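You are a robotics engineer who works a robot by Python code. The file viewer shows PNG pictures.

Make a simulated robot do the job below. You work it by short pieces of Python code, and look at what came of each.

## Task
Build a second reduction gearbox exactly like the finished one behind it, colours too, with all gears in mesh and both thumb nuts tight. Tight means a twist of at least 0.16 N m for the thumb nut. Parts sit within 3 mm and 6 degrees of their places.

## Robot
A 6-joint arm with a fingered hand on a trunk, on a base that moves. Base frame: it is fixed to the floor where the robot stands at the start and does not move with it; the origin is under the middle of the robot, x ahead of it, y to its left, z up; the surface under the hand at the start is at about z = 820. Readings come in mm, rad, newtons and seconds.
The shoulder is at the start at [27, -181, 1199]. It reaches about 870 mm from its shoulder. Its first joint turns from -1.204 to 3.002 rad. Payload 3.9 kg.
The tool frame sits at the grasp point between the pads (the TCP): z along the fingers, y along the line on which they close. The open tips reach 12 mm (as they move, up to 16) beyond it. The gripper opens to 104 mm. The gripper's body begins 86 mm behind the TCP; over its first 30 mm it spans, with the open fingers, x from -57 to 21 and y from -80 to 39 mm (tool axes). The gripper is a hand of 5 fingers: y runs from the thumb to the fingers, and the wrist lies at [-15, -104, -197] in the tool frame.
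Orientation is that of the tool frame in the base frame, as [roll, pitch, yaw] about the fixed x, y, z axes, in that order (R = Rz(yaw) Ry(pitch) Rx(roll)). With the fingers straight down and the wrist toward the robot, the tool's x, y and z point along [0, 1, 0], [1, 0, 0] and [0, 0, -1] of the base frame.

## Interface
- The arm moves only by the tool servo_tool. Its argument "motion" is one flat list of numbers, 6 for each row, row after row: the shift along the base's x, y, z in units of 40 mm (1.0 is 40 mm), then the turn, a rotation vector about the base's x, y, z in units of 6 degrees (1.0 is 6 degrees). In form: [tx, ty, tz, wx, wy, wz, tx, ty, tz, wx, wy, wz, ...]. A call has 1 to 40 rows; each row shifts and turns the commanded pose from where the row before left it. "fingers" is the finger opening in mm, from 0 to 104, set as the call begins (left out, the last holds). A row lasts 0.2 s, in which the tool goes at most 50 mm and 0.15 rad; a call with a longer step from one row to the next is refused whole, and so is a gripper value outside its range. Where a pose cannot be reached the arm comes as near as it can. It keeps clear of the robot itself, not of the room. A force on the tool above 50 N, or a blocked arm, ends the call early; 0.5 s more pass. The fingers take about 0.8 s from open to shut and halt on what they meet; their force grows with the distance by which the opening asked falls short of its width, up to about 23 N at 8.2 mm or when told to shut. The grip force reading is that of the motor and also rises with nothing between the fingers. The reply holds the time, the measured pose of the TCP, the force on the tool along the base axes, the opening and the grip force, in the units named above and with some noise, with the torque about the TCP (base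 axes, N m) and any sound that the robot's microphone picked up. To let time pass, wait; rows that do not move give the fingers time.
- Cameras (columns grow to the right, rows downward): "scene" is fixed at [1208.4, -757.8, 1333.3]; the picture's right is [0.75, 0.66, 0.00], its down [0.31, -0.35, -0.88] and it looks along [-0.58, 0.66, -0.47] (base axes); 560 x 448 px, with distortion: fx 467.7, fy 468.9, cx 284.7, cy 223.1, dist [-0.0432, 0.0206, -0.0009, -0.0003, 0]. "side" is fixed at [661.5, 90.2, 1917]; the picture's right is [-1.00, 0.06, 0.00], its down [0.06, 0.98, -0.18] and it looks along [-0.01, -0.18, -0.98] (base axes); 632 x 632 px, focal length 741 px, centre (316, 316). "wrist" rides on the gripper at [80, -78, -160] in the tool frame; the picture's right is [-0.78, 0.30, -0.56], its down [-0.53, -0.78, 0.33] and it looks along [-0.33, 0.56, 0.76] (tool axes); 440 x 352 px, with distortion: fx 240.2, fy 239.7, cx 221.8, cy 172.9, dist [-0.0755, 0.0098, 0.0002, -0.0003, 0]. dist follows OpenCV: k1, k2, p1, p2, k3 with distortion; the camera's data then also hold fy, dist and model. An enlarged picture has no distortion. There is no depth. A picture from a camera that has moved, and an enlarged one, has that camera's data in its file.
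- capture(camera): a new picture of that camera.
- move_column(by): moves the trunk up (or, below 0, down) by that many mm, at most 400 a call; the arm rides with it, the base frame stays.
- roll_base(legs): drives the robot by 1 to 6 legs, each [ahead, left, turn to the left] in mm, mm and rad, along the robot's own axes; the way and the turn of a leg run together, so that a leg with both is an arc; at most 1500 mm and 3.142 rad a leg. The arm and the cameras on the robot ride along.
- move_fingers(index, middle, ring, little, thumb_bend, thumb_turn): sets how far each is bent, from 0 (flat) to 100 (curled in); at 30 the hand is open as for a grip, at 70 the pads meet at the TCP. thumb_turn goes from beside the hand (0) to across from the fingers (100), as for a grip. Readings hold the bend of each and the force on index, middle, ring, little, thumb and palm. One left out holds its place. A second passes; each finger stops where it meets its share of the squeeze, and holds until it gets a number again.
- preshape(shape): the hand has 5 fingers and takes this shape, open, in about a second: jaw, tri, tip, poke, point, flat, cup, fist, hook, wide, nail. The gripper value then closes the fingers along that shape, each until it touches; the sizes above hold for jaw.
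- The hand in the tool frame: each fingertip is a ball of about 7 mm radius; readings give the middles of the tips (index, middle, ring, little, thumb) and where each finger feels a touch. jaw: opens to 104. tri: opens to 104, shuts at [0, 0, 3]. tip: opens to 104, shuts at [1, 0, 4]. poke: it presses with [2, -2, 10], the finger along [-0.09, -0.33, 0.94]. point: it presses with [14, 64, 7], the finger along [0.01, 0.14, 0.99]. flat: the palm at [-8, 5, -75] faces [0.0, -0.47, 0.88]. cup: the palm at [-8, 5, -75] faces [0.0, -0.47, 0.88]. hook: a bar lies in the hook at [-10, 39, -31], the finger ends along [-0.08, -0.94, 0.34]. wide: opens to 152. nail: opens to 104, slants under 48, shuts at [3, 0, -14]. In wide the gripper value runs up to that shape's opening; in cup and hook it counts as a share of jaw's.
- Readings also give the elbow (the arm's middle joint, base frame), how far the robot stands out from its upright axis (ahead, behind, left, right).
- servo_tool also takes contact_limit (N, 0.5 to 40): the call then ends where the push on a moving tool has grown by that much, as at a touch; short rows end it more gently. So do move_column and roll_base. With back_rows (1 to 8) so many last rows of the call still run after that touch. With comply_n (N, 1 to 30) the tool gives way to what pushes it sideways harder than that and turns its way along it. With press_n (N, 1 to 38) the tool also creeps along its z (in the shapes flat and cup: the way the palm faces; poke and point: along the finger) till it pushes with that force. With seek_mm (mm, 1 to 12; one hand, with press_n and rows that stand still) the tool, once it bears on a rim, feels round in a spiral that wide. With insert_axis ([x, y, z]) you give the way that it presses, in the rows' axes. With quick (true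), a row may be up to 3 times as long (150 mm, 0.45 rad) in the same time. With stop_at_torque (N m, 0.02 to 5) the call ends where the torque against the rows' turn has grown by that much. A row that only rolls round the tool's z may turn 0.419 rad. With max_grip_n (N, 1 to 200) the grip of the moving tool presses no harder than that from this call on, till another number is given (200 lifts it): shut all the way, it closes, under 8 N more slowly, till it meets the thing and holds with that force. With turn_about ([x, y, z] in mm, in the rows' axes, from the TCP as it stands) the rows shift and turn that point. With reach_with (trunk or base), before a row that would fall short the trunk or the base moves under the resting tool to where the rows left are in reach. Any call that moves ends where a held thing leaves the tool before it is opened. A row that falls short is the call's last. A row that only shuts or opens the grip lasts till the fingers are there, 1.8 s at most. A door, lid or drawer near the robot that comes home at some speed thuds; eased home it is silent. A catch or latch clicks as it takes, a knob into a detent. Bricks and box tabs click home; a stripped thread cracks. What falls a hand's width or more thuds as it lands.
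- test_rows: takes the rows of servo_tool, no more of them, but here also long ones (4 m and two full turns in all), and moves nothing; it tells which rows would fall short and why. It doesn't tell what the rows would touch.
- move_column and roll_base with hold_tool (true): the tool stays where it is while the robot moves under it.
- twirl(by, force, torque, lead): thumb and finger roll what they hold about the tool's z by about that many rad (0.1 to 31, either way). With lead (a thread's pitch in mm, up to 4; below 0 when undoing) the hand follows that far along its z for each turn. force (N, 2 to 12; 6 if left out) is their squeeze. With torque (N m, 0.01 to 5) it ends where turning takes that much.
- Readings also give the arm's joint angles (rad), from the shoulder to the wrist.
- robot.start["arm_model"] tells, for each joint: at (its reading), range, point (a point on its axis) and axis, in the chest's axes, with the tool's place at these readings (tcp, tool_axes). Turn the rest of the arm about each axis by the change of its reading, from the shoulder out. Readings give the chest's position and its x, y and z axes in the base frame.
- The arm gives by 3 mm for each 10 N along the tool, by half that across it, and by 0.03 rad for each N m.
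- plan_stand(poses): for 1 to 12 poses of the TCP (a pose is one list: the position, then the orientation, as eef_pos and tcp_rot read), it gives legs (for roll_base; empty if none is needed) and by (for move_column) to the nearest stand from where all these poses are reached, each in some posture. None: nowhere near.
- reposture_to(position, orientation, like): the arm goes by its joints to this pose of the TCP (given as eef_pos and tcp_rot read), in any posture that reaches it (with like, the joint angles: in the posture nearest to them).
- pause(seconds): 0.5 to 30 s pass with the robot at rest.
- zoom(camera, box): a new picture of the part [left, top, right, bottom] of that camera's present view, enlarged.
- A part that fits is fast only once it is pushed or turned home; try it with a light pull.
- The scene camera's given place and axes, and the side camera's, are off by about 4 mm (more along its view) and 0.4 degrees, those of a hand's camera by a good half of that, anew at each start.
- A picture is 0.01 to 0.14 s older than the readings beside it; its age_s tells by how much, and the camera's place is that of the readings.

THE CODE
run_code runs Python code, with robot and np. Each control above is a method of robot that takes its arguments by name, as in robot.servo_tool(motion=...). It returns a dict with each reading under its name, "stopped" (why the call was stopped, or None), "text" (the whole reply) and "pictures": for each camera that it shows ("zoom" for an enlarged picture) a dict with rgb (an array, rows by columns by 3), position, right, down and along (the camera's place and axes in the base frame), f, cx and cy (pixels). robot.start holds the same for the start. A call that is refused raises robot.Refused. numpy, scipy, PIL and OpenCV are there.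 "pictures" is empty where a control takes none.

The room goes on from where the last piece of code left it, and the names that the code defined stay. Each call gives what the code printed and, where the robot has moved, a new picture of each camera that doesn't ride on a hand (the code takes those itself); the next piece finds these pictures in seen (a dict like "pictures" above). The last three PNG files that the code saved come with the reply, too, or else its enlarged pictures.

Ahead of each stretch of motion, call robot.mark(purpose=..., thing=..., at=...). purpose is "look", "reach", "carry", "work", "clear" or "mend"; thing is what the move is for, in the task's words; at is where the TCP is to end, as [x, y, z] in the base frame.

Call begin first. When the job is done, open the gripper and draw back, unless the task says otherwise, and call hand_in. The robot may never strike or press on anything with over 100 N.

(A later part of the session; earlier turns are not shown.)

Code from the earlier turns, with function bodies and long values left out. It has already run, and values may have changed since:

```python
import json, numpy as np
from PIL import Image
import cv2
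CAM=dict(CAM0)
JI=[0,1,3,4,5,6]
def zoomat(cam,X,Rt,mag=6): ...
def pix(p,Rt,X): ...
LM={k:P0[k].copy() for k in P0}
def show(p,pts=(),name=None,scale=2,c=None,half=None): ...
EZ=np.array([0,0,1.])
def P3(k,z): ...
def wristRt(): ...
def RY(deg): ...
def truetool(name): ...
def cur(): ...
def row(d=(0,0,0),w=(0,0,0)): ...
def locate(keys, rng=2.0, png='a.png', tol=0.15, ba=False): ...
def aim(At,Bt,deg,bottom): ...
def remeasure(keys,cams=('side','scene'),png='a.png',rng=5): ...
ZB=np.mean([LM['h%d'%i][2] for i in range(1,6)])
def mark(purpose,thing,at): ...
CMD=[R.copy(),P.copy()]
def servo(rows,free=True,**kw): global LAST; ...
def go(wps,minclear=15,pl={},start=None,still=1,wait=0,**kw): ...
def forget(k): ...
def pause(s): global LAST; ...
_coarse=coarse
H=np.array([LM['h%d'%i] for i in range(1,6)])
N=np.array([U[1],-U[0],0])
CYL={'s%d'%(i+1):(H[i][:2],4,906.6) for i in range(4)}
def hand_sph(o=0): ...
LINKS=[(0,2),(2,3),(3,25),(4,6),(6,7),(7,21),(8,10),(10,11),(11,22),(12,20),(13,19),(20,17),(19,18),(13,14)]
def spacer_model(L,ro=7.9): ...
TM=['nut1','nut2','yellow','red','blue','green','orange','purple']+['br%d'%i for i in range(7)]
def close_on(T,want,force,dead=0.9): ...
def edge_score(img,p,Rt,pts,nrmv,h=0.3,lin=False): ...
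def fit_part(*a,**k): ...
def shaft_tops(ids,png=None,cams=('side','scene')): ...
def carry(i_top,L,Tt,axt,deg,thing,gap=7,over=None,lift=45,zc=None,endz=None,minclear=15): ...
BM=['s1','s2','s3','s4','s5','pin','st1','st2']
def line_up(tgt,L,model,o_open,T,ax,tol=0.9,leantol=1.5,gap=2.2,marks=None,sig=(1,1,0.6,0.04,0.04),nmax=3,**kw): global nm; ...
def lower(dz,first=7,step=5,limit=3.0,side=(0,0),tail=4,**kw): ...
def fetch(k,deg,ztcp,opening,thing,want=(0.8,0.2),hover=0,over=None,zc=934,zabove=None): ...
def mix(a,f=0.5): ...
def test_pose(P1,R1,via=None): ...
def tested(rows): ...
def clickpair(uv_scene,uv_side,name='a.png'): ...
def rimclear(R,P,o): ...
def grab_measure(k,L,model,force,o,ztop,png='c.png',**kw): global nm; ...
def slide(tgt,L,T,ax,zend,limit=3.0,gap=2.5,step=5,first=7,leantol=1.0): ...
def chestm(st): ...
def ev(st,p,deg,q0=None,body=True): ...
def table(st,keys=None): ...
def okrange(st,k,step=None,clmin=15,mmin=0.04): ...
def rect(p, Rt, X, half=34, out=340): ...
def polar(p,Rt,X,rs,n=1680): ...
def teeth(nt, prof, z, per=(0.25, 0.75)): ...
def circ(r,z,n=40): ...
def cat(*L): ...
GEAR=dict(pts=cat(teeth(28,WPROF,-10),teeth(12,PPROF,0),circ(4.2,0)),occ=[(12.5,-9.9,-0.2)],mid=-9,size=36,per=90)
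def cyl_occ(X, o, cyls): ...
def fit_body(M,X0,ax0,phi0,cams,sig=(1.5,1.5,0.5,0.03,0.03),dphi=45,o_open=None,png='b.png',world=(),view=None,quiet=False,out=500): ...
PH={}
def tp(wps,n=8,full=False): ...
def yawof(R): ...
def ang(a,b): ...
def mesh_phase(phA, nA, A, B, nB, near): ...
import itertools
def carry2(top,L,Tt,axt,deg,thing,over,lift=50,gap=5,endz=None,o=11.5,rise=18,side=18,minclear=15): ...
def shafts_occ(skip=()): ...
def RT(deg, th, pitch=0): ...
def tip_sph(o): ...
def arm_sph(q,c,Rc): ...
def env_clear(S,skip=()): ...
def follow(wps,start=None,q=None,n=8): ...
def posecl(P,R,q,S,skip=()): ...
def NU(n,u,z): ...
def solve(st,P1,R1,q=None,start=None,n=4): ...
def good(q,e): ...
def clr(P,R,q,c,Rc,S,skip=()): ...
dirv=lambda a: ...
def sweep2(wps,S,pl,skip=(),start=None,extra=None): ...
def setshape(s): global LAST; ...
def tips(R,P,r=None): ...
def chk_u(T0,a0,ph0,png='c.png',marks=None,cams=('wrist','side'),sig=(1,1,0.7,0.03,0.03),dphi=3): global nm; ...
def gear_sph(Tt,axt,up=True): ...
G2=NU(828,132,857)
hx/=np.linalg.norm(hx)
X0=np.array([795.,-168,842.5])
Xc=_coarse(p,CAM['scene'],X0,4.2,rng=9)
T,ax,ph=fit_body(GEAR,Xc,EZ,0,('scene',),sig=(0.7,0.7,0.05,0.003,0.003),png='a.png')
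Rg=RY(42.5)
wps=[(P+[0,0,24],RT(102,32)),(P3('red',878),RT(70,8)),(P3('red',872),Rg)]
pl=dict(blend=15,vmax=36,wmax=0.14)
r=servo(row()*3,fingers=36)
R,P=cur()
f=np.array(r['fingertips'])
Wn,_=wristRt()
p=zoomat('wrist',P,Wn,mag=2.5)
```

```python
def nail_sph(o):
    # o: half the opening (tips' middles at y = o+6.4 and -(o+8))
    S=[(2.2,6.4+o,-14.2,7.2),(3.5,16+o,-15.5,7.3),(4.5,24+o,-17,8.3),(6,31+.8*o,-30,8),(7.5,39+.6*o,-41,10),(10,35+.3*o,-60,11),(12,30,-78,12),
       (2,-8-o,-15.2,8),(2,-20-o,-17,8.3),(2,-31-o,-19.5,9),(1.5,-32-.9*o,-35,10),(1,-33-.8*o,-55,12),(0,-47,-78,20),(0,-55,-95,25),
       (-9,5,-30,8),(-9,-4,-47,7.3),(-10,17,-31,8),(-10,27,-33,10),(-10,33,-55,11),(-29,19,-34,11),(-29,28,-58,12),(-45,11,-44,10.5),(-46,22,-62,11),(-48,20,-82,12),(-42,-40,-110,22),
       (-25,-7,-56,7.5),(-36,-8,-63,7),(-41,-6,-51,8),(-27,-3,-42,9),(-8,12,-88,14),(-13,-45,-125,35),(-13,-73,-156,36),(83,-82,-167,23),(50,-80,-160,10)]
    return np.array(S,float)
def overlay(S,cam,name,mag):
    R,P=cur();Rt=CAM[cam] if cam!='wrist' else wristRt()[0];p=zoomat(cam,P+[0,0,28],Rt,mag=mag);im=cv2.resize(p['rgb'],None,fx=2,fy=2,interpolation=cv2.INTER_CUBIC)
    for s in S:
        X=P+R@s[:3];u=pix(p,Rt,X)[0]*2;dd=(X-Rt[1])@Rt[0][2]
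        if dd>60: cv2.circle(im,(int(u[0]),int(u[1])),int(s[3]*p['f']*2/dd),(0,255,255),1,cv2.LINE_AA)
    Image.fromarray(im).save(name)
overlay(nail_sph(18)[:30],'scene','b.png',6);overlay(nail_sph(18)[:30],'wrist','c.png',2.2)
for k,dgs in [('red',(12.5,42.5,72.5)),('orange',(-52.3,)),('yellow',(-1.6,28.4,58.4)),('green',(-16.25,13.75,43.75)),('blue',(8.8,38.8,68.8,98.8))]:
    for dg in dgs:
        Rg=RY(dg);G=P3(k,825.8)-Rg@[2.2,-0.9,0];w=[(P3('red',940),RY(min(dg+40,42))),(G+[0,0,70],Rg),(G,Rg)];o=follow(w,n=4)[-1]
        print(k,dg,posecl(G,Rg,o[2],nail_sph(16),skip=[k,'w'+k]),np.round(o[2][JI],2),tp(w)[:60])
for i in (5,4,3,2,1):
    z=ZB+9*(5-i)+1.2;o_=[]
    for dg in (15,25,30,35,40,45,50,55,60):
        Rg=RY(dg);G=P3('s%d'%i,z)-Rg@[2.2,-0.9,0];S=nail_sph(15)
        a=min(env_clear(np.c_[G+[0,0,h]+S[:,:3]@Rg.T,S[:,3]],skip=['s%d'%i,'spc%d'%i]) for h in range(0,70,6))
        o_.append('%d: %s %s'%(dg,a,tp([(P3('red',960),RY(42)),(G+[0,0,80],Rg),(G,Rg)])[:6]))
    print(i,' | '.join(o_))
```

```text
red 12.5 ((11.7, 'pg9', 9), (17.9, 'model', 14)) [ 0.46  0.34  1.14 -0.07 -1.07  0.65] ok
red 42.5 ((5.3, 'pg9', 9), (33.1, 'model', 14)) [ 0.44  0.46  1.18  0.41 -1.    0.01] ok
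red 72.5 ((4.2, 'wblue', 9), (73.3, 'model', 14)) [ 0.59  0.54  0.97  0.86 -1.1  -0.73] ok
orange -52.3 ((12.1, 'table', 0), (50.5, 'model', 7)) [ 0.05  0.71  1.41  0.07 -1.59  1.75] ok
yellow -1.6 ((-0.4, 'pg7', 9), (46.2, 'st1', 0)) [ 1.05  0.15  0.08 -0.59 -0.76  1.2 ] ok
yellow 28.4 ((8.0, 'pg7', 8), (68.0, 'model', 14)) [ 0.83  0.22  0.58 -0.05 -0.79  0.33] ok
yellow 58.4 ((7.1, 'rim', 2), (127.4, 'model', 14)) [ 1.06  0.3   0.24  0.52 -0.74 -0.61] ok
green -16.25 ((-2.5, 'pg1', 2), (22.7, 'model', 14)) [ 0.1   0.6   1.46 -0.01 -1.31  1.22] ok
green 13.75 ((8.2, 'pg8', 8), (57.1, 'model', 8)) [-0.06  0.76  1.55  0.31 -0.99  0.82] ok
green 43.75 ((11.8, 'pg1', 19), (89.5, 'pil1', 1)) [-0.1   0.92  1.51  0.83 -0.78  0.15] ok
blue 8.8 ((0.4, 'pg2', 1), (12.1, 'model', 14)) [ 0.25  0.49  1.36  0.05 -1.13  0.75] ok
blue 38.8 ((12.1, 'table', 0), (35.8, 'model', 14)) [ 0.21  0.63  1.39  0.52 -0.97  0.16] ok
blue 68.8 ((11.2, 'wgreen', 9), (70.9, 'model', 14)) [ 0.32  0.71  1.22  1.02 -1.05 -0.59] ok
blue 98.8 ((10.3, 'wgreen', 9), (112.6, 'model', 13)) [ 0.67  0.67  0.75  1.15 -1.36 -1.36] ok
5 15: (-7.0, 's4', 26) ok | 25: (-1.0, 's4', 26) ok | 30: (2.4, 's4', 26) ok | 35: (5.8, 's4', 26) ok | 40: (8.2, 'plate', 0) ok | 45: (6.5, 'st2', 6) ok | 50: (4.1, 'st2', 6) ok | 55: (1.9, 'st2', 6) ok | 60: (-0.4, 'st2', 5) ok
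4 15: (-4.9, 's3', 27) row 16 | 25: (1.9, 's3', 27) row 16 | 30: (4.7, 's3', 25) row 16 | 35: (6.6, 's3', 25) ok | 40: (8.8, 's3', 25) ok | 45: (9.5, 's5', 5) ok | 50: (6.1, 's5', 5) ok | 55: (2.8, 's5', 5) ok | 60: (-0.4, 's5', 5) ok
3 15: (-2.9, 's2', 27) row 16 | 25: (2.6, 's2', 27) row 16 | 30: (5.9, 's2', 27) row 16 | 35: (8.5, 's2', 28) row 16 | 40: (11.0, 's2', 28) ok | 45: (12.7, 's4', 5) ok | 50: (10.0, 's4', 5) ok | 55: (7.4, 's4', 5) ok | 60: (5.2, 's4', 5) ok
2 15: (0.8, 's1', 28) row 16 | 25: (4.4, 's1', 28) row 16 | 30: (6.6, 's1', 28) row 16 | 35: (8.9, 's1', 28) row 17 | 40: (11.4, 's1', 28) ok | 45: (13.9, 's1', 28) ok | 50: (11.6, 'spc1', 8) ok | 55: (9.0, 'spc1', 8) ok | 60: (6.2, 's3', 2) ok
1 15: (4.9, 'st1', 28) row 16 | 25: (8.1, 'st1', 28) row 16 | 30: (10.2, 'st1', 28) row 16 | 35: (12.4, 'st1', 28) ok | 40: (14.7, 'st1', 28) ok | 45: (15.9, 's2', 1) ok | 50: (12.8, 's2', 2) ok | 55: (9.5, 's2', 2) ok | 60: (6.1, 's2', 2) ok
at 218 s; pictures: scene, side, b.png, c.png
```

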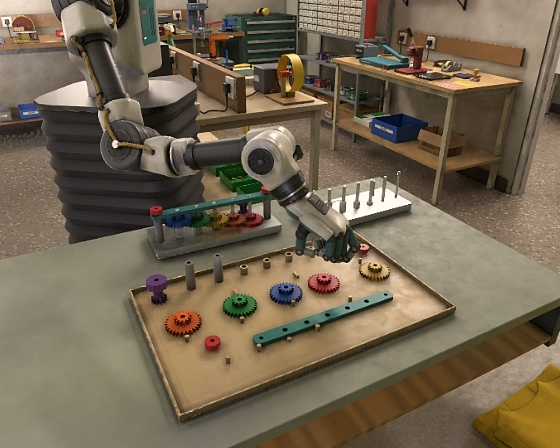

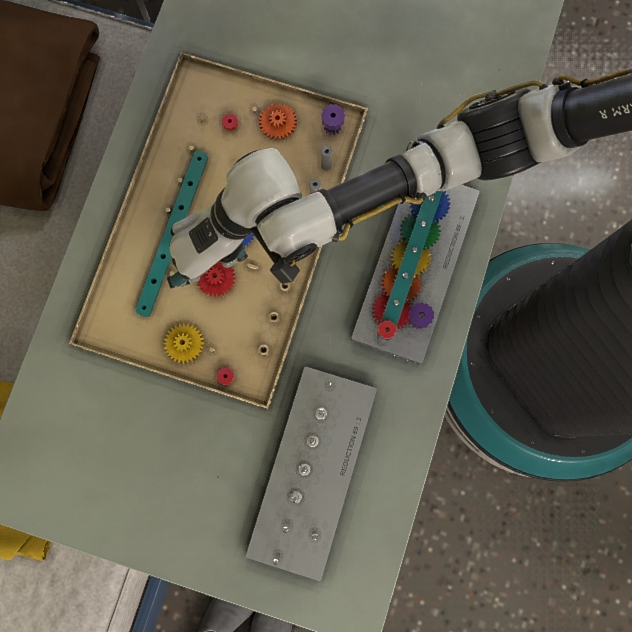

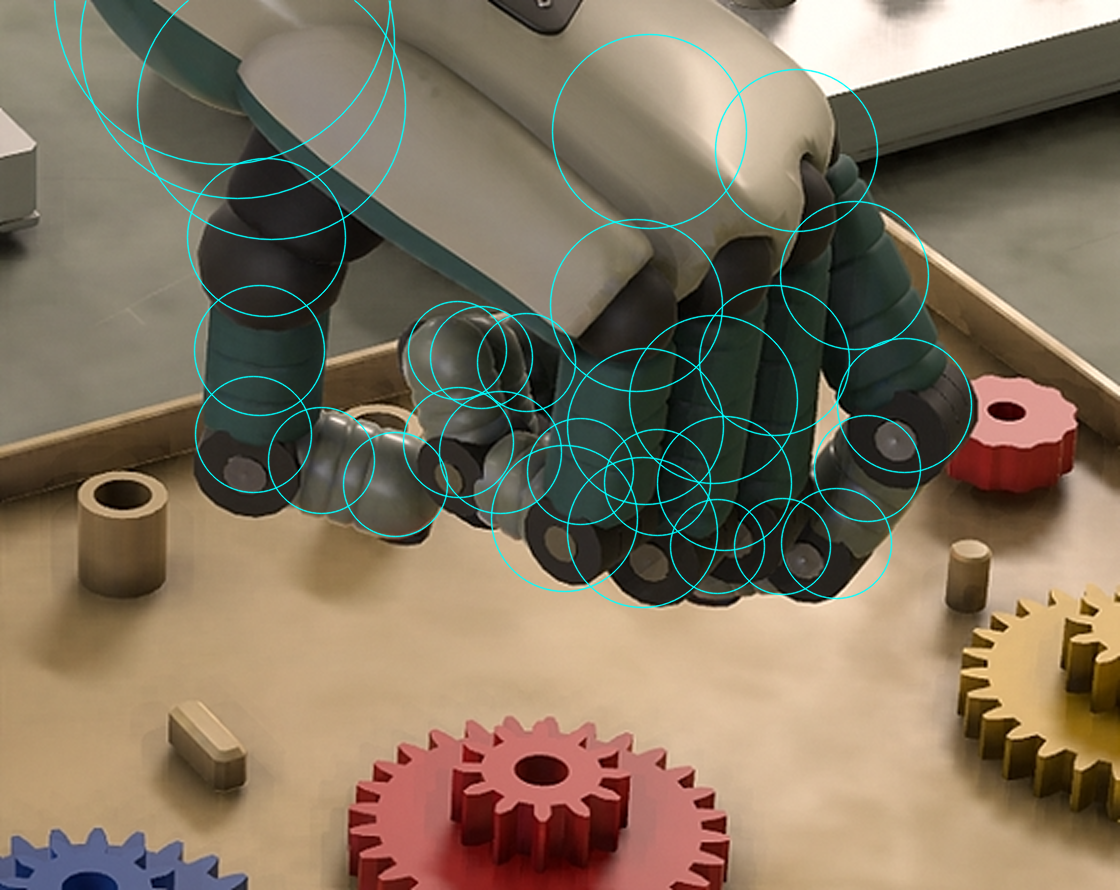

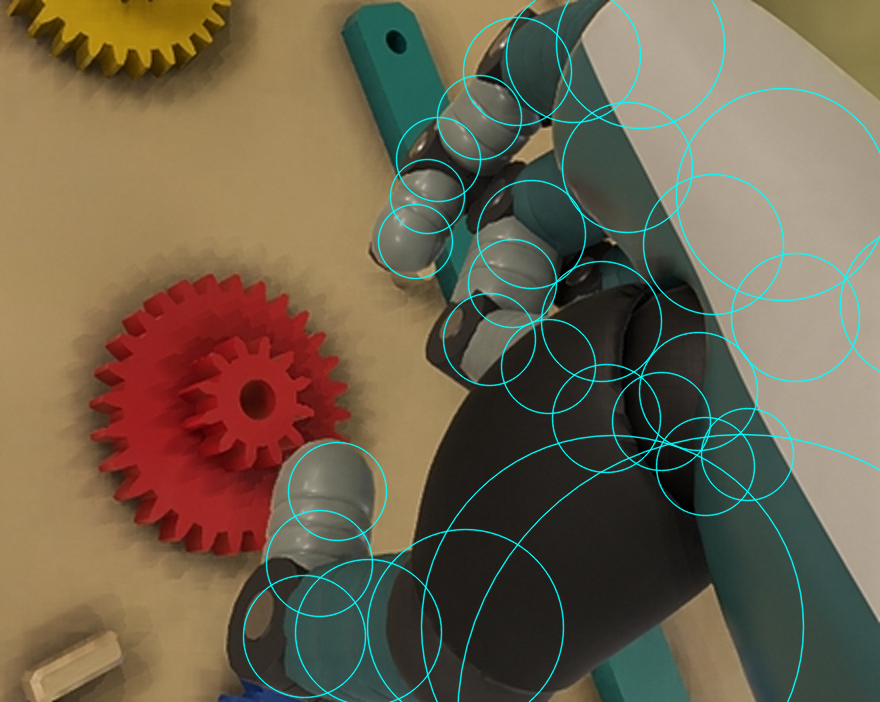

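```python
hand_tri=hand_sph
def occl_spheres(R,P,o):
    S=HS(o)
    if HS is hand_tri: L=[S]+[S[a]*(1-f)+S[b]*f for a,b in LINKS for f in(.25,.5,.75)];S=np.vstack(L)
    else: S=S[:-4]
    return np.c_[P+S[:,:3]@R.T,S[:,3]]
HS=nail_sph
CYL['red']=(LM['red'][:2],14,843)
Rg=RY(42.5);G=P3('red',825.8+3.5)-Rg@[2.4,-0.9,0]
r=go([(G+[0,0,15],Rg),(G,Rg)],pl=dict(blend=8,vmax=25),still=2,fingers=33);print(r['fingertips'])
nm=locate(TM,png=None);forget(0);R,P=truetool(nm)
T,ax,ph=fit_body(GEAR,LM['red'],EZ,PH['red'],('wrist',),sig=(0.7,0.7,0.2,0.005,0.005),dphi=2,o_open=16.5,png='c.png',out=600)
print(P,R.T@(LM['red']-P),R.T@(T-P),yawof(R))
p=zoomat('scene',P+[0,0,5],CAM['scene'],mag=6);f=np.array(r['fingertips'])
show(p,list(pix(p,CAM['scene'],P+f@R.T)),name='b.png',scale=2);None
```

```text
t 219.7 stop None pos [796.6, -171.5, 830.0] F [0.1, -0.3, 1.0] T [0.01, 0.02, -0.01] gap 33.3 grip 0.1 ff [0.0, 0.0, 0.0, 0.1, 0.0, 0.1]
    ['mean force: [0.06, 0.25, -0.43]', "joints allow a turn about the tool's z of: [1.571, -0.873]"]
    meas-cmd [-2.23 -1.93  0.39] [-3.7   0.46 -0.1 ]
   rows 6 margin 0.86 clear 34 off [-2.23 -1.93  0.39] [-3.7   0.46 -0.1 ]
[[1.7, 24.1, -12.4], [-9.0, -4.0, -47.2], [-25.2, -7.5, -55.1], [-36.1, -8.0, -62.2], [2.6, -24.8, -15.0]]
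   view w80 ['nut2', 'yellow', 'blue', 'br6'] d [-0.02  0.12 -0.52  0.41 -0.6   0.34] res mm 0.17
    top [ 797.57 -167.78  842.39] lean [-0.1  0. ] phase 6.94 sd [0.07 0.03 0.11] [0.08 0.08 0.04] scores [(np.float64(5.78), 7.0), (np.float64(5.77), 6.9), (np.float64(5.76), 6.9), (np.float64(5.72), 7.0), (np.float64(5.71), 6.9)]
[ 796.8  -171.62  829.67] [  3.3    1.97 -12.83] [  3.25   2.12 -12.73] 42.47846608800285
at 220 s; pictures: scene, side, c.png, b.png
```

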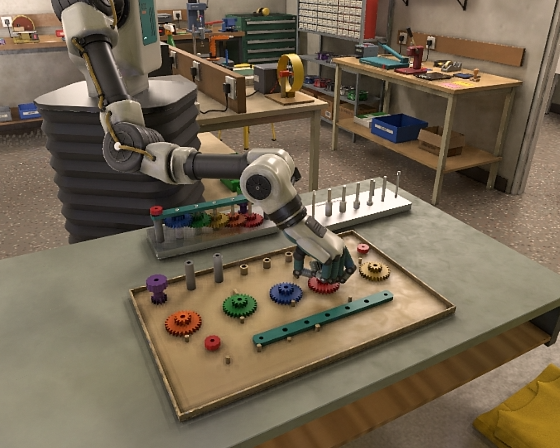

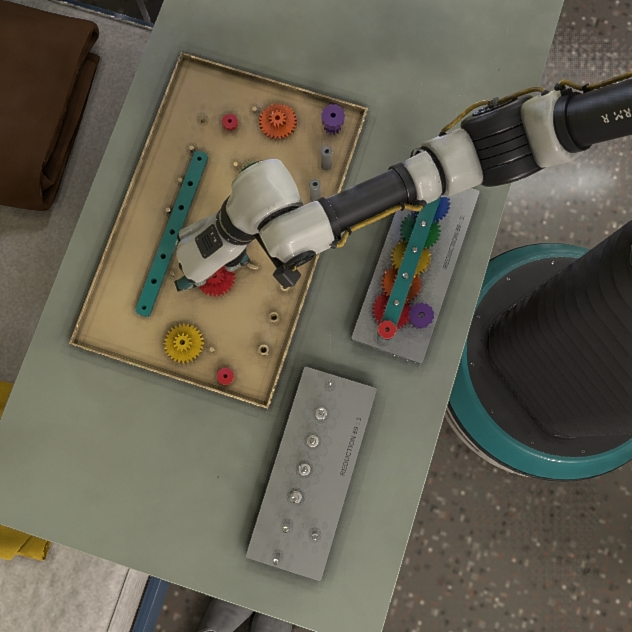

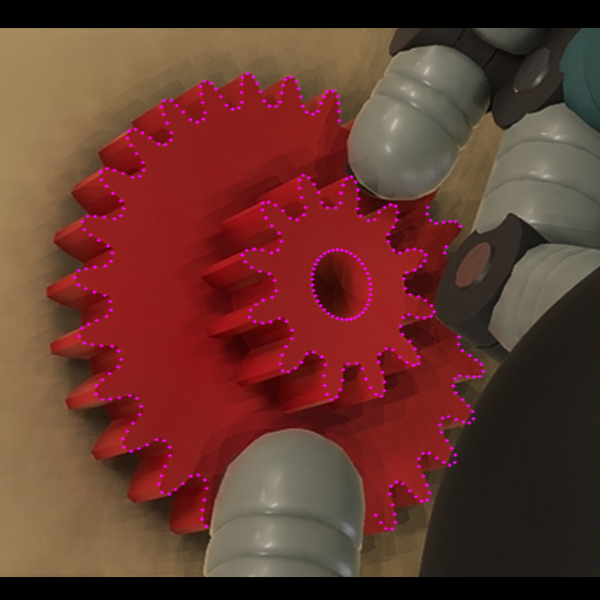

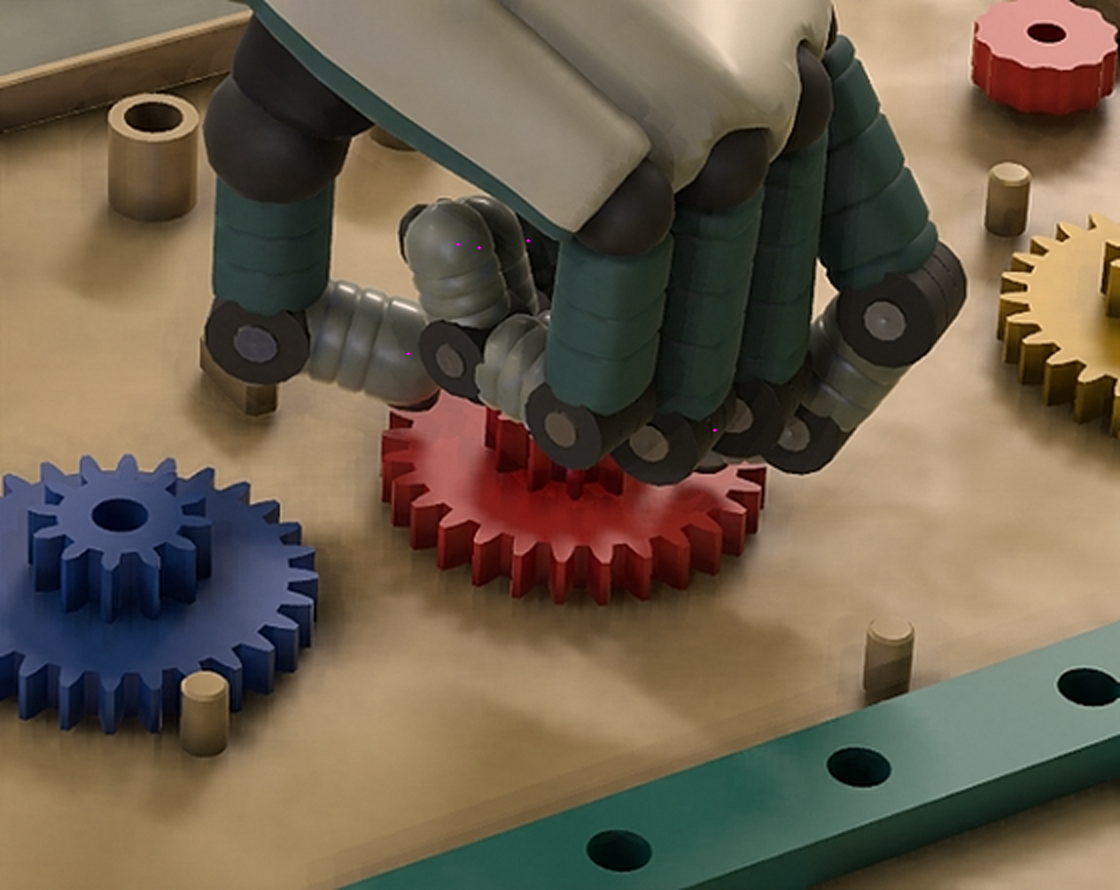

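```python
d=R@np.array([3.3-2.3,2.05+0.5,0])
r=servo(row(d*0.6+[0,0,-0.7])+row(d*0.3+[0,0,-0.8])+row()*3,press_n=2.5);print(r['fingertips'],r.get('touch'))
nm=locate(TM,png=None);forget(0);R,P=truetool(nm)
T,ax,ph=fit_body(GEAR,LM['red'],EZ,PH['red'],('wrist',),sig=(0.7,0.7,0.2,0.005,0.005),dphi=2,o_open=16.5,png='c.png',out=600)
print(P,R.T@(T-P),yawof(R))
```

```text
t 221.1 stop None pos [799.6, -170.3, 825.5] F [0.0, -0.5, 1.8] T [0.01, -0.06, -0.01] gap 33.6 grip 0.1 ff [2.3, 0.0, 0.0, 0.0, 0.0, 0.0]
    ['mean force: [-0.01, 0.16, 1.45]', 'touch: [[6.3, 18.7, -7.2], -, -, -, -]', "joints allow a turn about the tool's z of: [1.571, -0.873]"]
[[1.5, 22.5, -14.6], [-9.0, -4.0, -47.2], [-25.2, -7.5, -55.1], [-36.1, -8.0, -62.2], [2.6, -24.8, -15.0]] [[6.3, 18.7, -7.2], None, None, None, None]
   view w81 ['nut2', 'yellow', 'blue', 'br6'] d [-0.25 -0.07  0.57  0.21 -2.15 -0.23] res mm 0.14
    top [ 797.61 -167.85  842.32] lean [-0.11 -0.1 ] phase 6.98 sd [0.08 0.04 0.12] [0.09 0.1  0.05] scores [(np.float64(5.27), 7.0), (np.float64(5.27), 7.0), (np.float64(5.26), 6.9), (np.float64(5.26), 7.0), (np.float64(5.22), 7.0)]
[ 799.76 -169.39  825.35] [  2.23  -1.39 -16.97] 42.49460056766503
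at 221 s; pictures: scene, side, c.png
```

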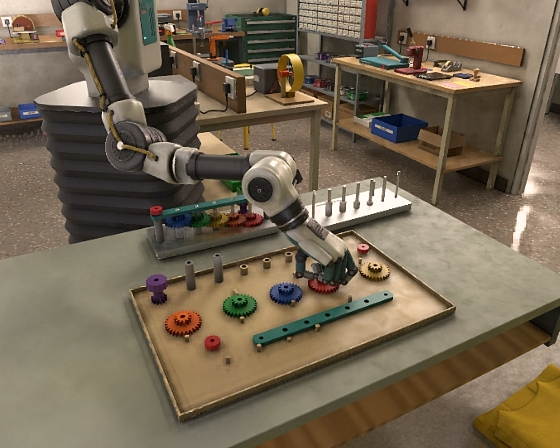

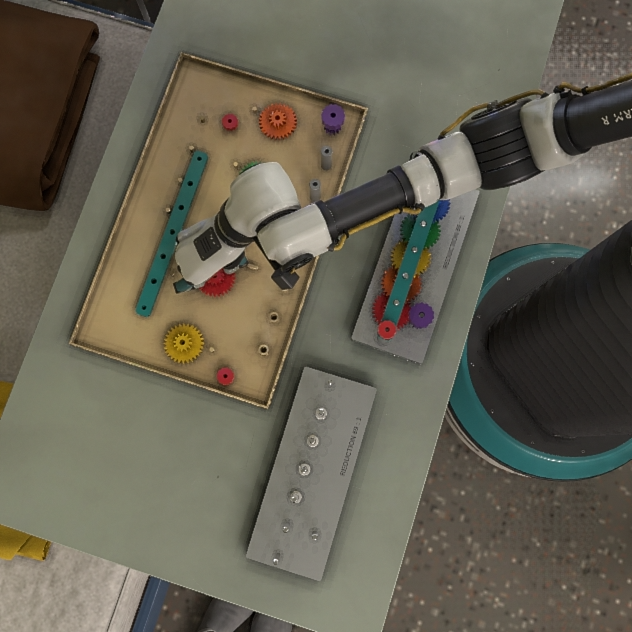

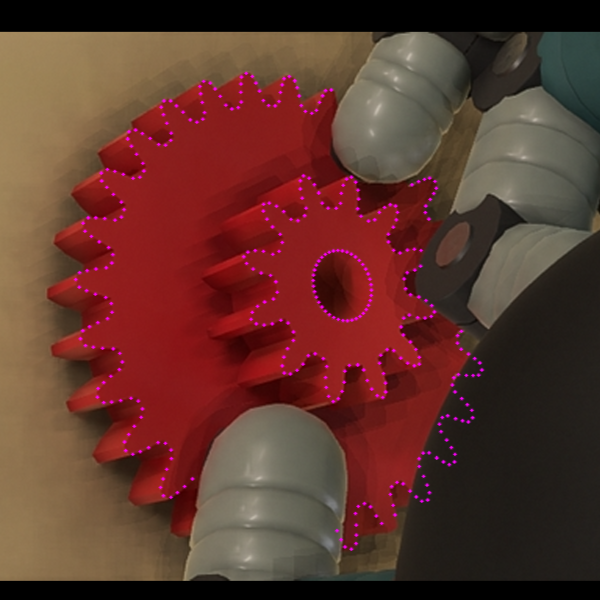

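```python
r=servo(row()*3,fingers=0,max_grip_n=5,press_n=2.5);print(r['fingertips'],r.get('touch'))
def chk_g(T0,a0,ph0,marks,png='c.png',cams=('wrist',),sig=(1,1,0.6,0.03,0.03),dphi=3,world=(),o=11):
    global nm
    nm=locate(marks,png=None);forget(0);R,P=truetool(nm)
    T,ax,ph=fit_body(GEAR,T0,a0,ph0,cams,sig=sig,dphi=dphi,o_open=o,png=png,out=550,world=world)
    a,b=tips(R,P);print('    in tool',R.T@(T-P),R.T@ax,'psi %.2f'%(ph-yawof(R)),'tip depths below top %.1f %.1f'%(-(a-T)@ax,-(b-T)@ax));return T,ax,ph
T,ax,ph=chk_g(T,EZ,ph,TM,png=None)
mark('carry','red gear',P3('s5',ZB+1))
r=servo(row([0,0,3])*2+row()*3);print(r['fingertips'],r.get('touch'))
T,ax,ph=chk_g(T+[0,0,4.5],ax,ph,TM)
```

```text
t 222.4 stop None pos [799.2, -169.7, 824.2] F [-0.4, -0.8, 0.7] T [0.03, -0.03, -0.01] gap 22.8 grip 5.1 ff [5.9, 0.0, 0.0, 0.1, 5.6, 0.1]
    ['mean force: [0.66, -0.16, 2.14]', 'touch: [[2.4, 12.8, -10.0], -, -, -, [1.6, -14.1, -12.4]]', "joints allow a turn about the tool's z of: [1.571, -0.873]"]
[[3.2, 18.8, -14.3], [-9.0, -3.9, -52.3], [-24.7, -6.9, -59.7], [-36.5, -7.6, -65.8], [3.2, -20.3, -14.9]] [[2.4, 12.8, -10.0], None, None, None, [1.6, -14.1, -12.4]]
   view w82 ['nut2', 'yellow', 'blue', 'br6'] d [ 0.51  0.3   0.16  0.02 -0.8  -0.24] res mm 0.17
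    top [ 796.28 -167.36  842.14] lean [-0.21 -0.16] phase 6.55 sd [0.09 0.04 0.14] [0.11 0.11 0.06] scores [(np.float64(5.28), 6.7), (np.float64(5.27), 6.8), (np.float64(5.26), 6.7), (np.float64(5.25), 6.4), (np.float64(5.24), 6.5)]
    in tool [  2.77  -1.26 -17.25] [-0.   -0.01 -1.  ] psi -35.90 tip depths below top 3.1 2.2
t 223.5 stop None pos [800.4, -169.5, 829.9] F [-0.6, 0.1, -0.7] T [0.01, -0.02, -0.01] gap 22.6 grip 5.3 ff [5.0, 0.1, 0.0, 0.0, 6.1, 0.1]
    ['mean force: [0.09, -0.34, -0.06]', 'touch: [[2.4, 12.5, -11.1], -, -, -, [1.7, -13.1, -12.4]]', "joints allow a turn about the tool's z of: [1.571, -0.873]"]
    meas-cmd [ 1.7  -0.29 -0.97] [-1.35 -0.44 -0.2 ]
[[3.2, 18.8, -14.3], [-8.8, -3.1, -57.4], [-24.9, -6.1, -63.4], [-36.8, -5.3, -70.2], [2.4, -18.8, -15.0]] [[2.4, 12.5, -11.1], None, None, None, [1.7, -13.1, -12.4]]
   view w83 ['nut2', 'yellow', 'blue', 'br6'] d [-0.26 -0.16 -1.13  0.5  -1.82 -0.12] res mm 0.15
    top [ 797.77 -166.69  846.89] lean [0.65 0.61] phase 6.70 sd [0.09 0.04 0.13] [0.11 0.11 0.06] scores [(np.float64(5.18), 6.8), (np.float64(5.12), 6.4), (np.float64(5.1), 7.0), (np.float64(5.08), 7.0), (np.float64(5.05), 7.3)]
    in tool [  2.89  -0.82 -17.02] [ 0.    0.01 -1.  ] psi -35.76 tip depths below top 2.5 2.2
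at 224 s; pictures: scene, side, c.png
```

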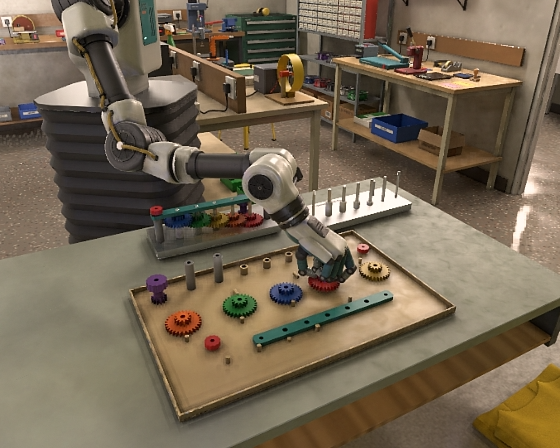

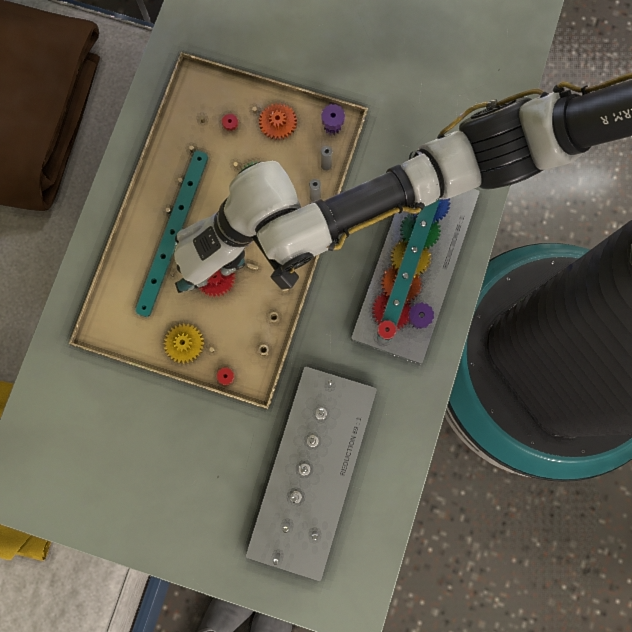

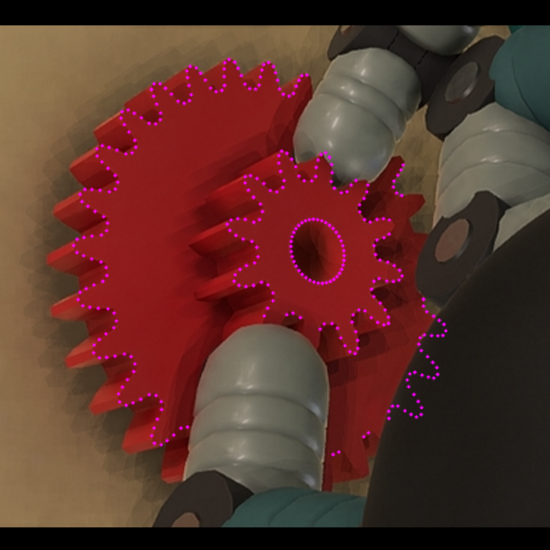

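```python
r=pause(2.0);print(r['fingertips'],r.get('touch'))
T,ax,ph=chk_g(T,ax,ph,TM,png='c.png')
R,P=truetool(nm);Tt,axt=R.T@(T-P),R.T@ax;psi=ph-yawof(R)
opts={'orange':[-52],'yellow':[28.8,58.8],'green':[14.1,44.1],'blue':[39.2,69.2]}
res=[]
for d0 in np.arange(37,45.1,1):
    for combo in itertools.product(*opts.values()):
        phA=psi+d0;ys=[]
        for (k,pk,i) in zip(opts,combo,(4,3,2,1)):
            ps=PH[k]-pk;phB=mesh_phase(phA,12,H[i],H[i-1],28,ps+{4:43.5,3:48,2:48,1:46}[i]);ys.append(phB-ps);phA=phB
        res.append((round(max(abs(np.r_[d0,ys]-[41,43,47,47,45])),1),float(d0),combo,np.round(ys,1)))
res.sort(key=lambda x:x[0])
for x in res[:16]: print(x)
```

```text
t 225.5 stop None pos [800.3, -169.6, 829.8] F [0.0, 1.0, 0.0] T [0.01, -0.01, 0.01] gap 22.6 grip 5.1 ff [5.1, 0.1, 0.0, 0.0, 6.1, 0.0]
    ['mean force: [0.14, 0.05, -0.24]', 'touch: [[2.4, 12.6, -10.4], -, -, -, [2.3, -13.4, -11.9]]']
    meas-cmd [ 1.23 -0.33 -0.77]
[[3.2, 18.8, -14.3], [-8.8, -3.1, -57.4], [-24.9, -6.1, -63.4], [-36.8, -5.3, -70.2], [2.4, -18.8, -15.0]] [[2.4, 12.6, -10.4], None, None, None, [2.3, -13.4, -11.9]]
   view w84 ['nut2', 'yellow', 'blue', 'br6'] d [-0.21 -0.04 -1.18  0.41 -1.67 -0.12] res mm 0.16
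    top [ 797.68 -166.95  846.96] lean [0.66 0.6 ] phase 6.70 sd [0.09 0.04 0.13] [0.11 0.11 0.06] scores [(np.float64(5.35), 6.8), (np.float64(5.33), 6.6), (np.float64(5.33), 6.8), (np.float64(5.33), 6.7), (np.float64(5.33), 7.1)]
    in tool [  2.91  -0.85 -17.05] [ 0.    0.01 -1.  ] psi -35.75 tip depths below top 2.5 2.3
(np.float64(4.1), 45.0, (-52, 58.8, 14.1, 39.2), array([47.1, 46.3, 50.8, 48.9]))
(np.float64(4.5), 44.0, (-52, 58.8, 14.1, 39.2), array([47.5, 46.1, 50.9, 48.9]))
(np.float64(4.7), 44.0, (-52, 58.8, 14.1, 69.2), array([47.5, 46.1, 50.9, 40.3]))
(np.float64(4.7), 44.0, (-52, 58.8, 44.1, 69.2), array([47.5, 46.1, 42.3, 44. ]))
(np.float64(4.7), 45.0, (-52, 58.8, 14.1, 69.2), array([47.1, 46.3, 50.8, 40.3]))
(np.float64(4.7), 45.0, (-52, 58.8, 44.1, 69.2), array([47.1, 46.3, 42.3, 44. ]))
(np.float64(4.9), 43.0, (-52, 58.8, 14.1, 39.2), array([47.9, 45.9, 51. , 48.8]))
(np.float64(4.9), 43.0, (-52, 58.8, 14.1, 69.2), array([47.9, 45.9, 51. , 40.3]))
(np.float64(4.9), 43.0, (-52, 58.8, 44.1, 69.2), array([47.9, 45.9, 42.4, 43.9]))
(np.float64(5.0), 45.0, (-52, 28.8, 44.1, 69.2), array([47.1, 42. , 44.1, 43.2]))
(np.float64(5.2), 44.0, (-52, 28.8, 44.1, 69.2), array([47.5, 41.8, 44.2, 43.2]))
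(np.float64(5.3), 44.0, (-52, 58.8, 44.1, 39.2), array([47.5, 46.1, 42.3, 39.7]))
(np.float64(5.3), 45.0, (-52, 58.8, 44.1, 39.2), array([47.1, 46.3, 42.3, 39.7]))
(np.float64(5.4), 37.0, (-52, 28.8, 14.1, 39.2), array([37.6, 46. , 50.9, 48.9]))
(np.float64(5.4), 37.0, (-52, 28.8, 14.1, 69.2), array([37.6, 46. , 50.9, 40.3]))
(np.float64(5.4), 37.0, (-52, 28.8, 44.1, 39.2), array([37.6, 46. , 42.4, 39.7]))
at 226 s; pictures: scene, side, c.png
```

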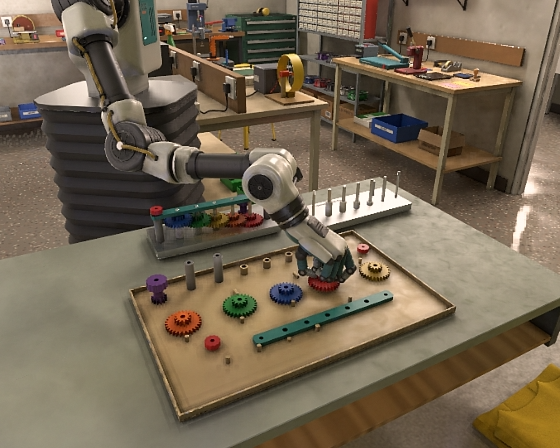

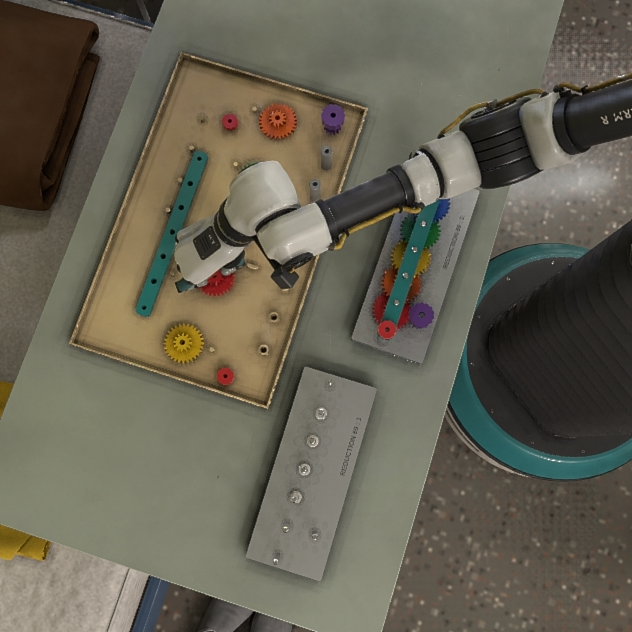

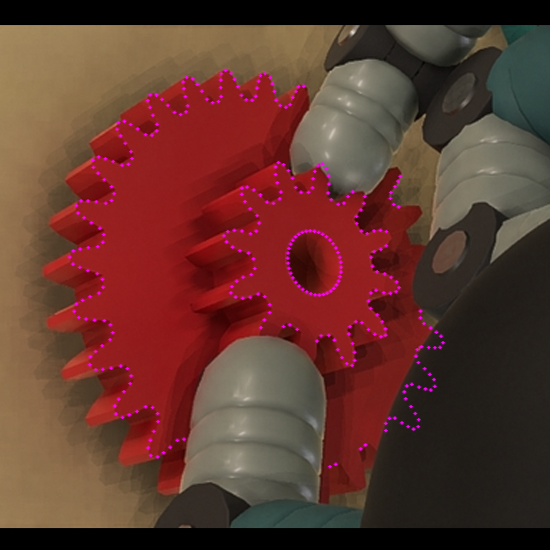

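```python
def carry3(top,L,Tt,axt,deg,thing,over,S,GS,lift=35,gap=4.5,endz=None,rise=16,side=18,pl=dict(blend=18,vmax=38),run=True,need=6):
    Ph,Rh=aim(Tt-L*axt,Tt,deg,np.array(top)+[0,0,gap]);R,P=CMD
    wps=[(P+[0,0,lift],R)]+over+[(Ph+[0,0,rise]+side*N,Rh),(Ph,Rh)]
    sweep2(wps,S,pl);sweep2(wps,GS,pl)
    if not run: return
    mark('carry',thing,np.r_[Ph[:2],endz or Ph[2]])
    r=go(wps,pl=pl,still=2,minclear=need);print(r['fingertips'],r.get('touch'));return r
CYL.pop('red',None)
ov=[(np.array([785,10,895.]),RY(43)),(P3('h4',928)+75*N,RY(43))]
carry3(LM['s5'],18,Tt,axt,43,'red gear',ov,nail_sph(11),gear_sph(Tt,axt,False),run=False)
```

```text
15 hand (14.8, 'pg9', 9, 0) arm (36.5, 'model', 14, 0) qmin [ 0.44 -0.27  0.89 -0.41 -1.18  0.02] qmax [ 0.85  0.48  1.3   0.41 -1.03  0.38] dq 0.09 every row is in reach
15 hand (8.8, 's4', 8, 14) arm (36.5, 'model', 14, 0) qmin [ 0.44 -0.27  0.89 -0.41 -1.18  0.02] qmax [ 0.85  0.48  1.3   0.41 -1.03  0.38] dq 0.09 every row is in reach
at 226 s; pictures: scene, side
```

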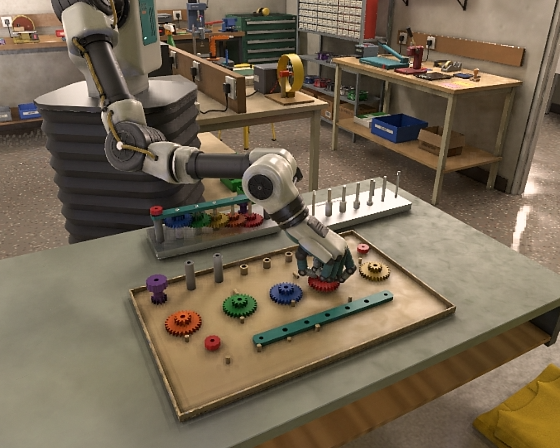

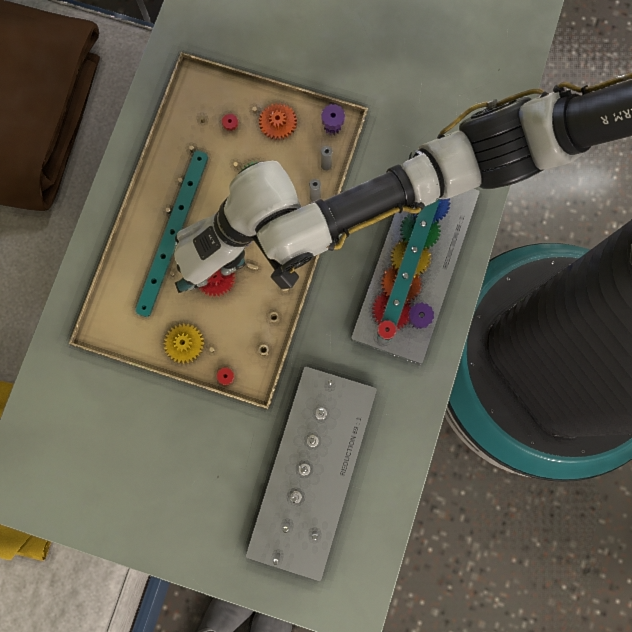

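```python
r=carry3(LM['s5'],18,Tt,axt,43,'red gear',ov,nail_sph(11),gear_sph(Tt,axt,False),endz=ZB+1.5)
nm=locate(BM,png='a.png');R,P=truetool(nm)
T,ax,ph=chk_g(P+R@Tt,R@axt,psi+yawof(R),BM,cams=('wrist','scene'),sig=(1.2,1.2,0.7,0.04,0.04))
print('off',LM['s5']-(T-18*ax),np.degrees(ax[:2]))
```

```text
15 hand (14.8, 'pg9', 9, 0) arm (36.5, 'model', 14, 0) qmin [ 0.44 -0.27  0.89 -0.41 -1.18  0.02] qmax [ 0.85  0.48  1.3   0.41 -1.03  0.38] dq 0.09 every row is in reach
15 hand (8.8, 's4', 8, 14) arm (36.5, 'model', 14, 0) qmin [ 0.44 -0.27  0.89 -0.41 -1.18  0.02] qmax [ 0.85  0.48  1.3   0.41 -1.03  0.38] dq 0.09 every row is in reach
t 229.1 stop None pos [711.4, 196.5, 913.2] F [-0.1, 0.3, -0.2] T [0.01, 0.01, 0.01] gap 22.1 grip 5.0 ff [4.8, 0.0, 0.0, 0.1, 5.1, 0.1]
    ['mean force: [0.27, -0.26, -0.38]', 'touch: [[1.9, 13.9, -10.4], -, -, -, [2.8, -14.5, -13.0]]', "joints allow a turn about the tool's z of: [0.698, -1.047]"]
    meas-cmd [-0.76  1.08  1.04] [ 0.88  3.49 -2.61]
   rows 17 margin 0.13 clear 36 off [-0.76  1.08  1.04] [ 0.88  3.49 -2.61]
[[3.2, 18.8, -14.3], [-8.8, -3.1, -57.4], [-25.1, -4.6, -63.9], [-36.8, -5.3, -70.2], [2.4, -18.8, -15.0]] [[1.9, 13.9, -10.4], None, None, None, [2.8, -14.5, -13.0]]
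   view w85 ['s3', 'pin'] d [ 0.48 -0.35  0.29  0.39  0.26 -0.35] res mm 0.01
   view w86 ['s3', 'pin'] d [ 0.48 -0.34  0.3   0.39  0.25 -0.38] res mm 0.01
    top [710.08 198.18 930.41] lean [0.23 0.63] phase 7.31 sd [0.02 0.01 0.02] [0.06 0.05 0.03] scores [(np.float64(12.9), 7.4), (np.float64(12.79), 7.2), (np.float64(12.74), 7.3), (np.float64(12.69), 7.6), (np.float64(12.67), 7.4)]
    in tool [  3.07  -0.82 -17.22] [ 0.01  0.02 -1.  ] psi -35.56 tip depths below top 2.6 2.6
off [ 0.08 -0.67 -5.81] [0.23 0.63]
at 229 s; pictures: scene, side, a.png, c.png
```

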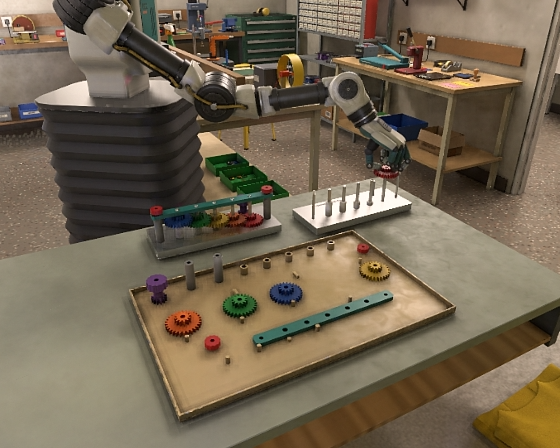

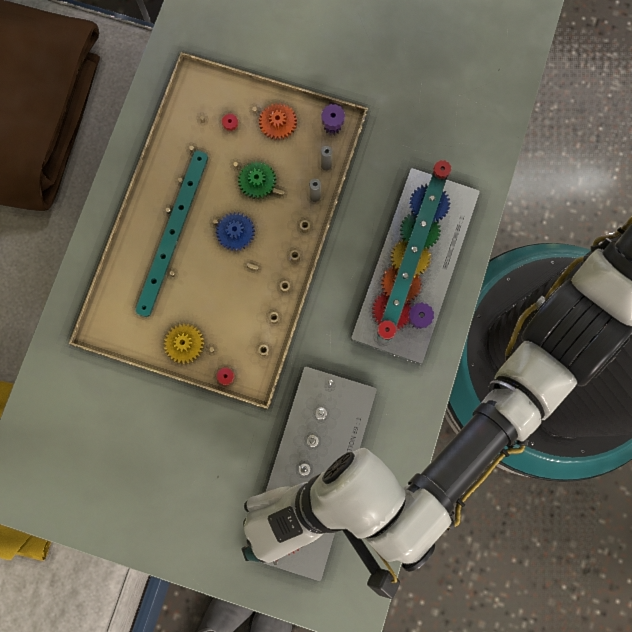

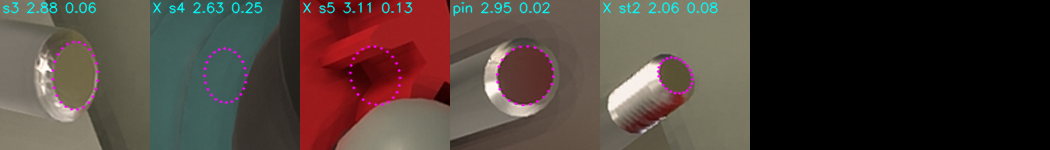

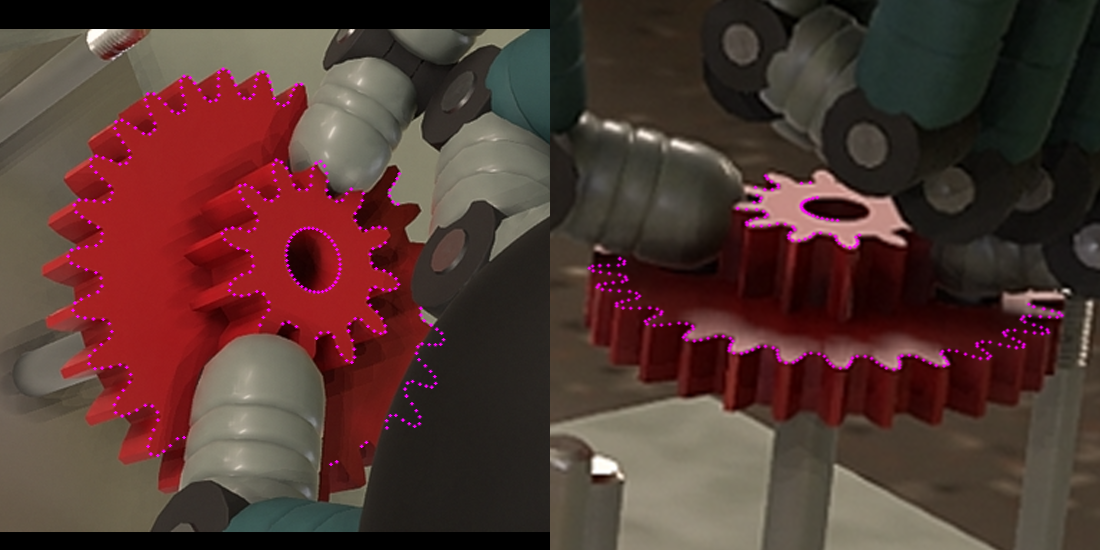

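```python
r=slide(LM['s5'],18,T,ax,ZB+0.3,leantol=2,limit=3.0);print(r['fingertips'],r.get('touch'))
R,P=cur()
T,ax,ph=chk_g(P+R@Tt,R@axt,psi+yawof(R),['s2','s3','s4','pin','st2'],cams=('wrist','scene'),sig=(1.2,1.2,0.7,0.03,0.03),world=shafts_occ())
print('bottom above plate',T[2]-18-ZB,'off',(T-H[4])[:2])
```

```text
t 233.3 stop None pos [713.9, 195.0, 841.4] F [0.0, 0.2, -0.7] T [0.03, 0.02, -0.02] gap 22.0 grip 5.1 ff [5.9, 0.0, 0.0, 0.0, 7.3, 0.0]
    ['touch: [[1.2, 13.5, -10.8], -, -, -, [0.8, -14.3, -12.0]]', "joints allow a turn about the tool's z of: [0.524, -0.873]"]
    meas-cmd [1.38 0.8  0.7 ] [ 0.5   2.1  -1.32]
[[3.2, 18.8, -14.3], [-8.8, -3.1, -57.4], [-25.1, -4.6, -63.9], [-36.8, -5.3, -70.2], [2.0, -19.8, -14.9]] [[1.2, 13.5, -10.8], None, None, None, [0.8, -14.3, -12.0]]
   view w87 ['s3', 'st2'] d [ 0.39  0.45  0.66 -0.26  0.08 -0.6 ] res mm 0.03
    top [710.74 197.39 858.72] lean [0.08 0.13] phase 6.81 sd [0.02 0.02 0.02] [0.07 0.06 0.04] scores [(np.float64(11.92), 6.9), (np.float64(11.86), 7.1), (np.float64(11.83), 6.7), (np.float64(11.81), 7.2), (np.float64(11.79), 7.2)]
    in tool [  2.92  -1.48 -17.35] [ 0.01  0.01 -1.  ] psi -36.11 tip depths below top 2.8 2.7
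bottom above plate 0.022939992804481335 off [0.59 0.12]
at 233 s; pictures: scene, side, c.png
```

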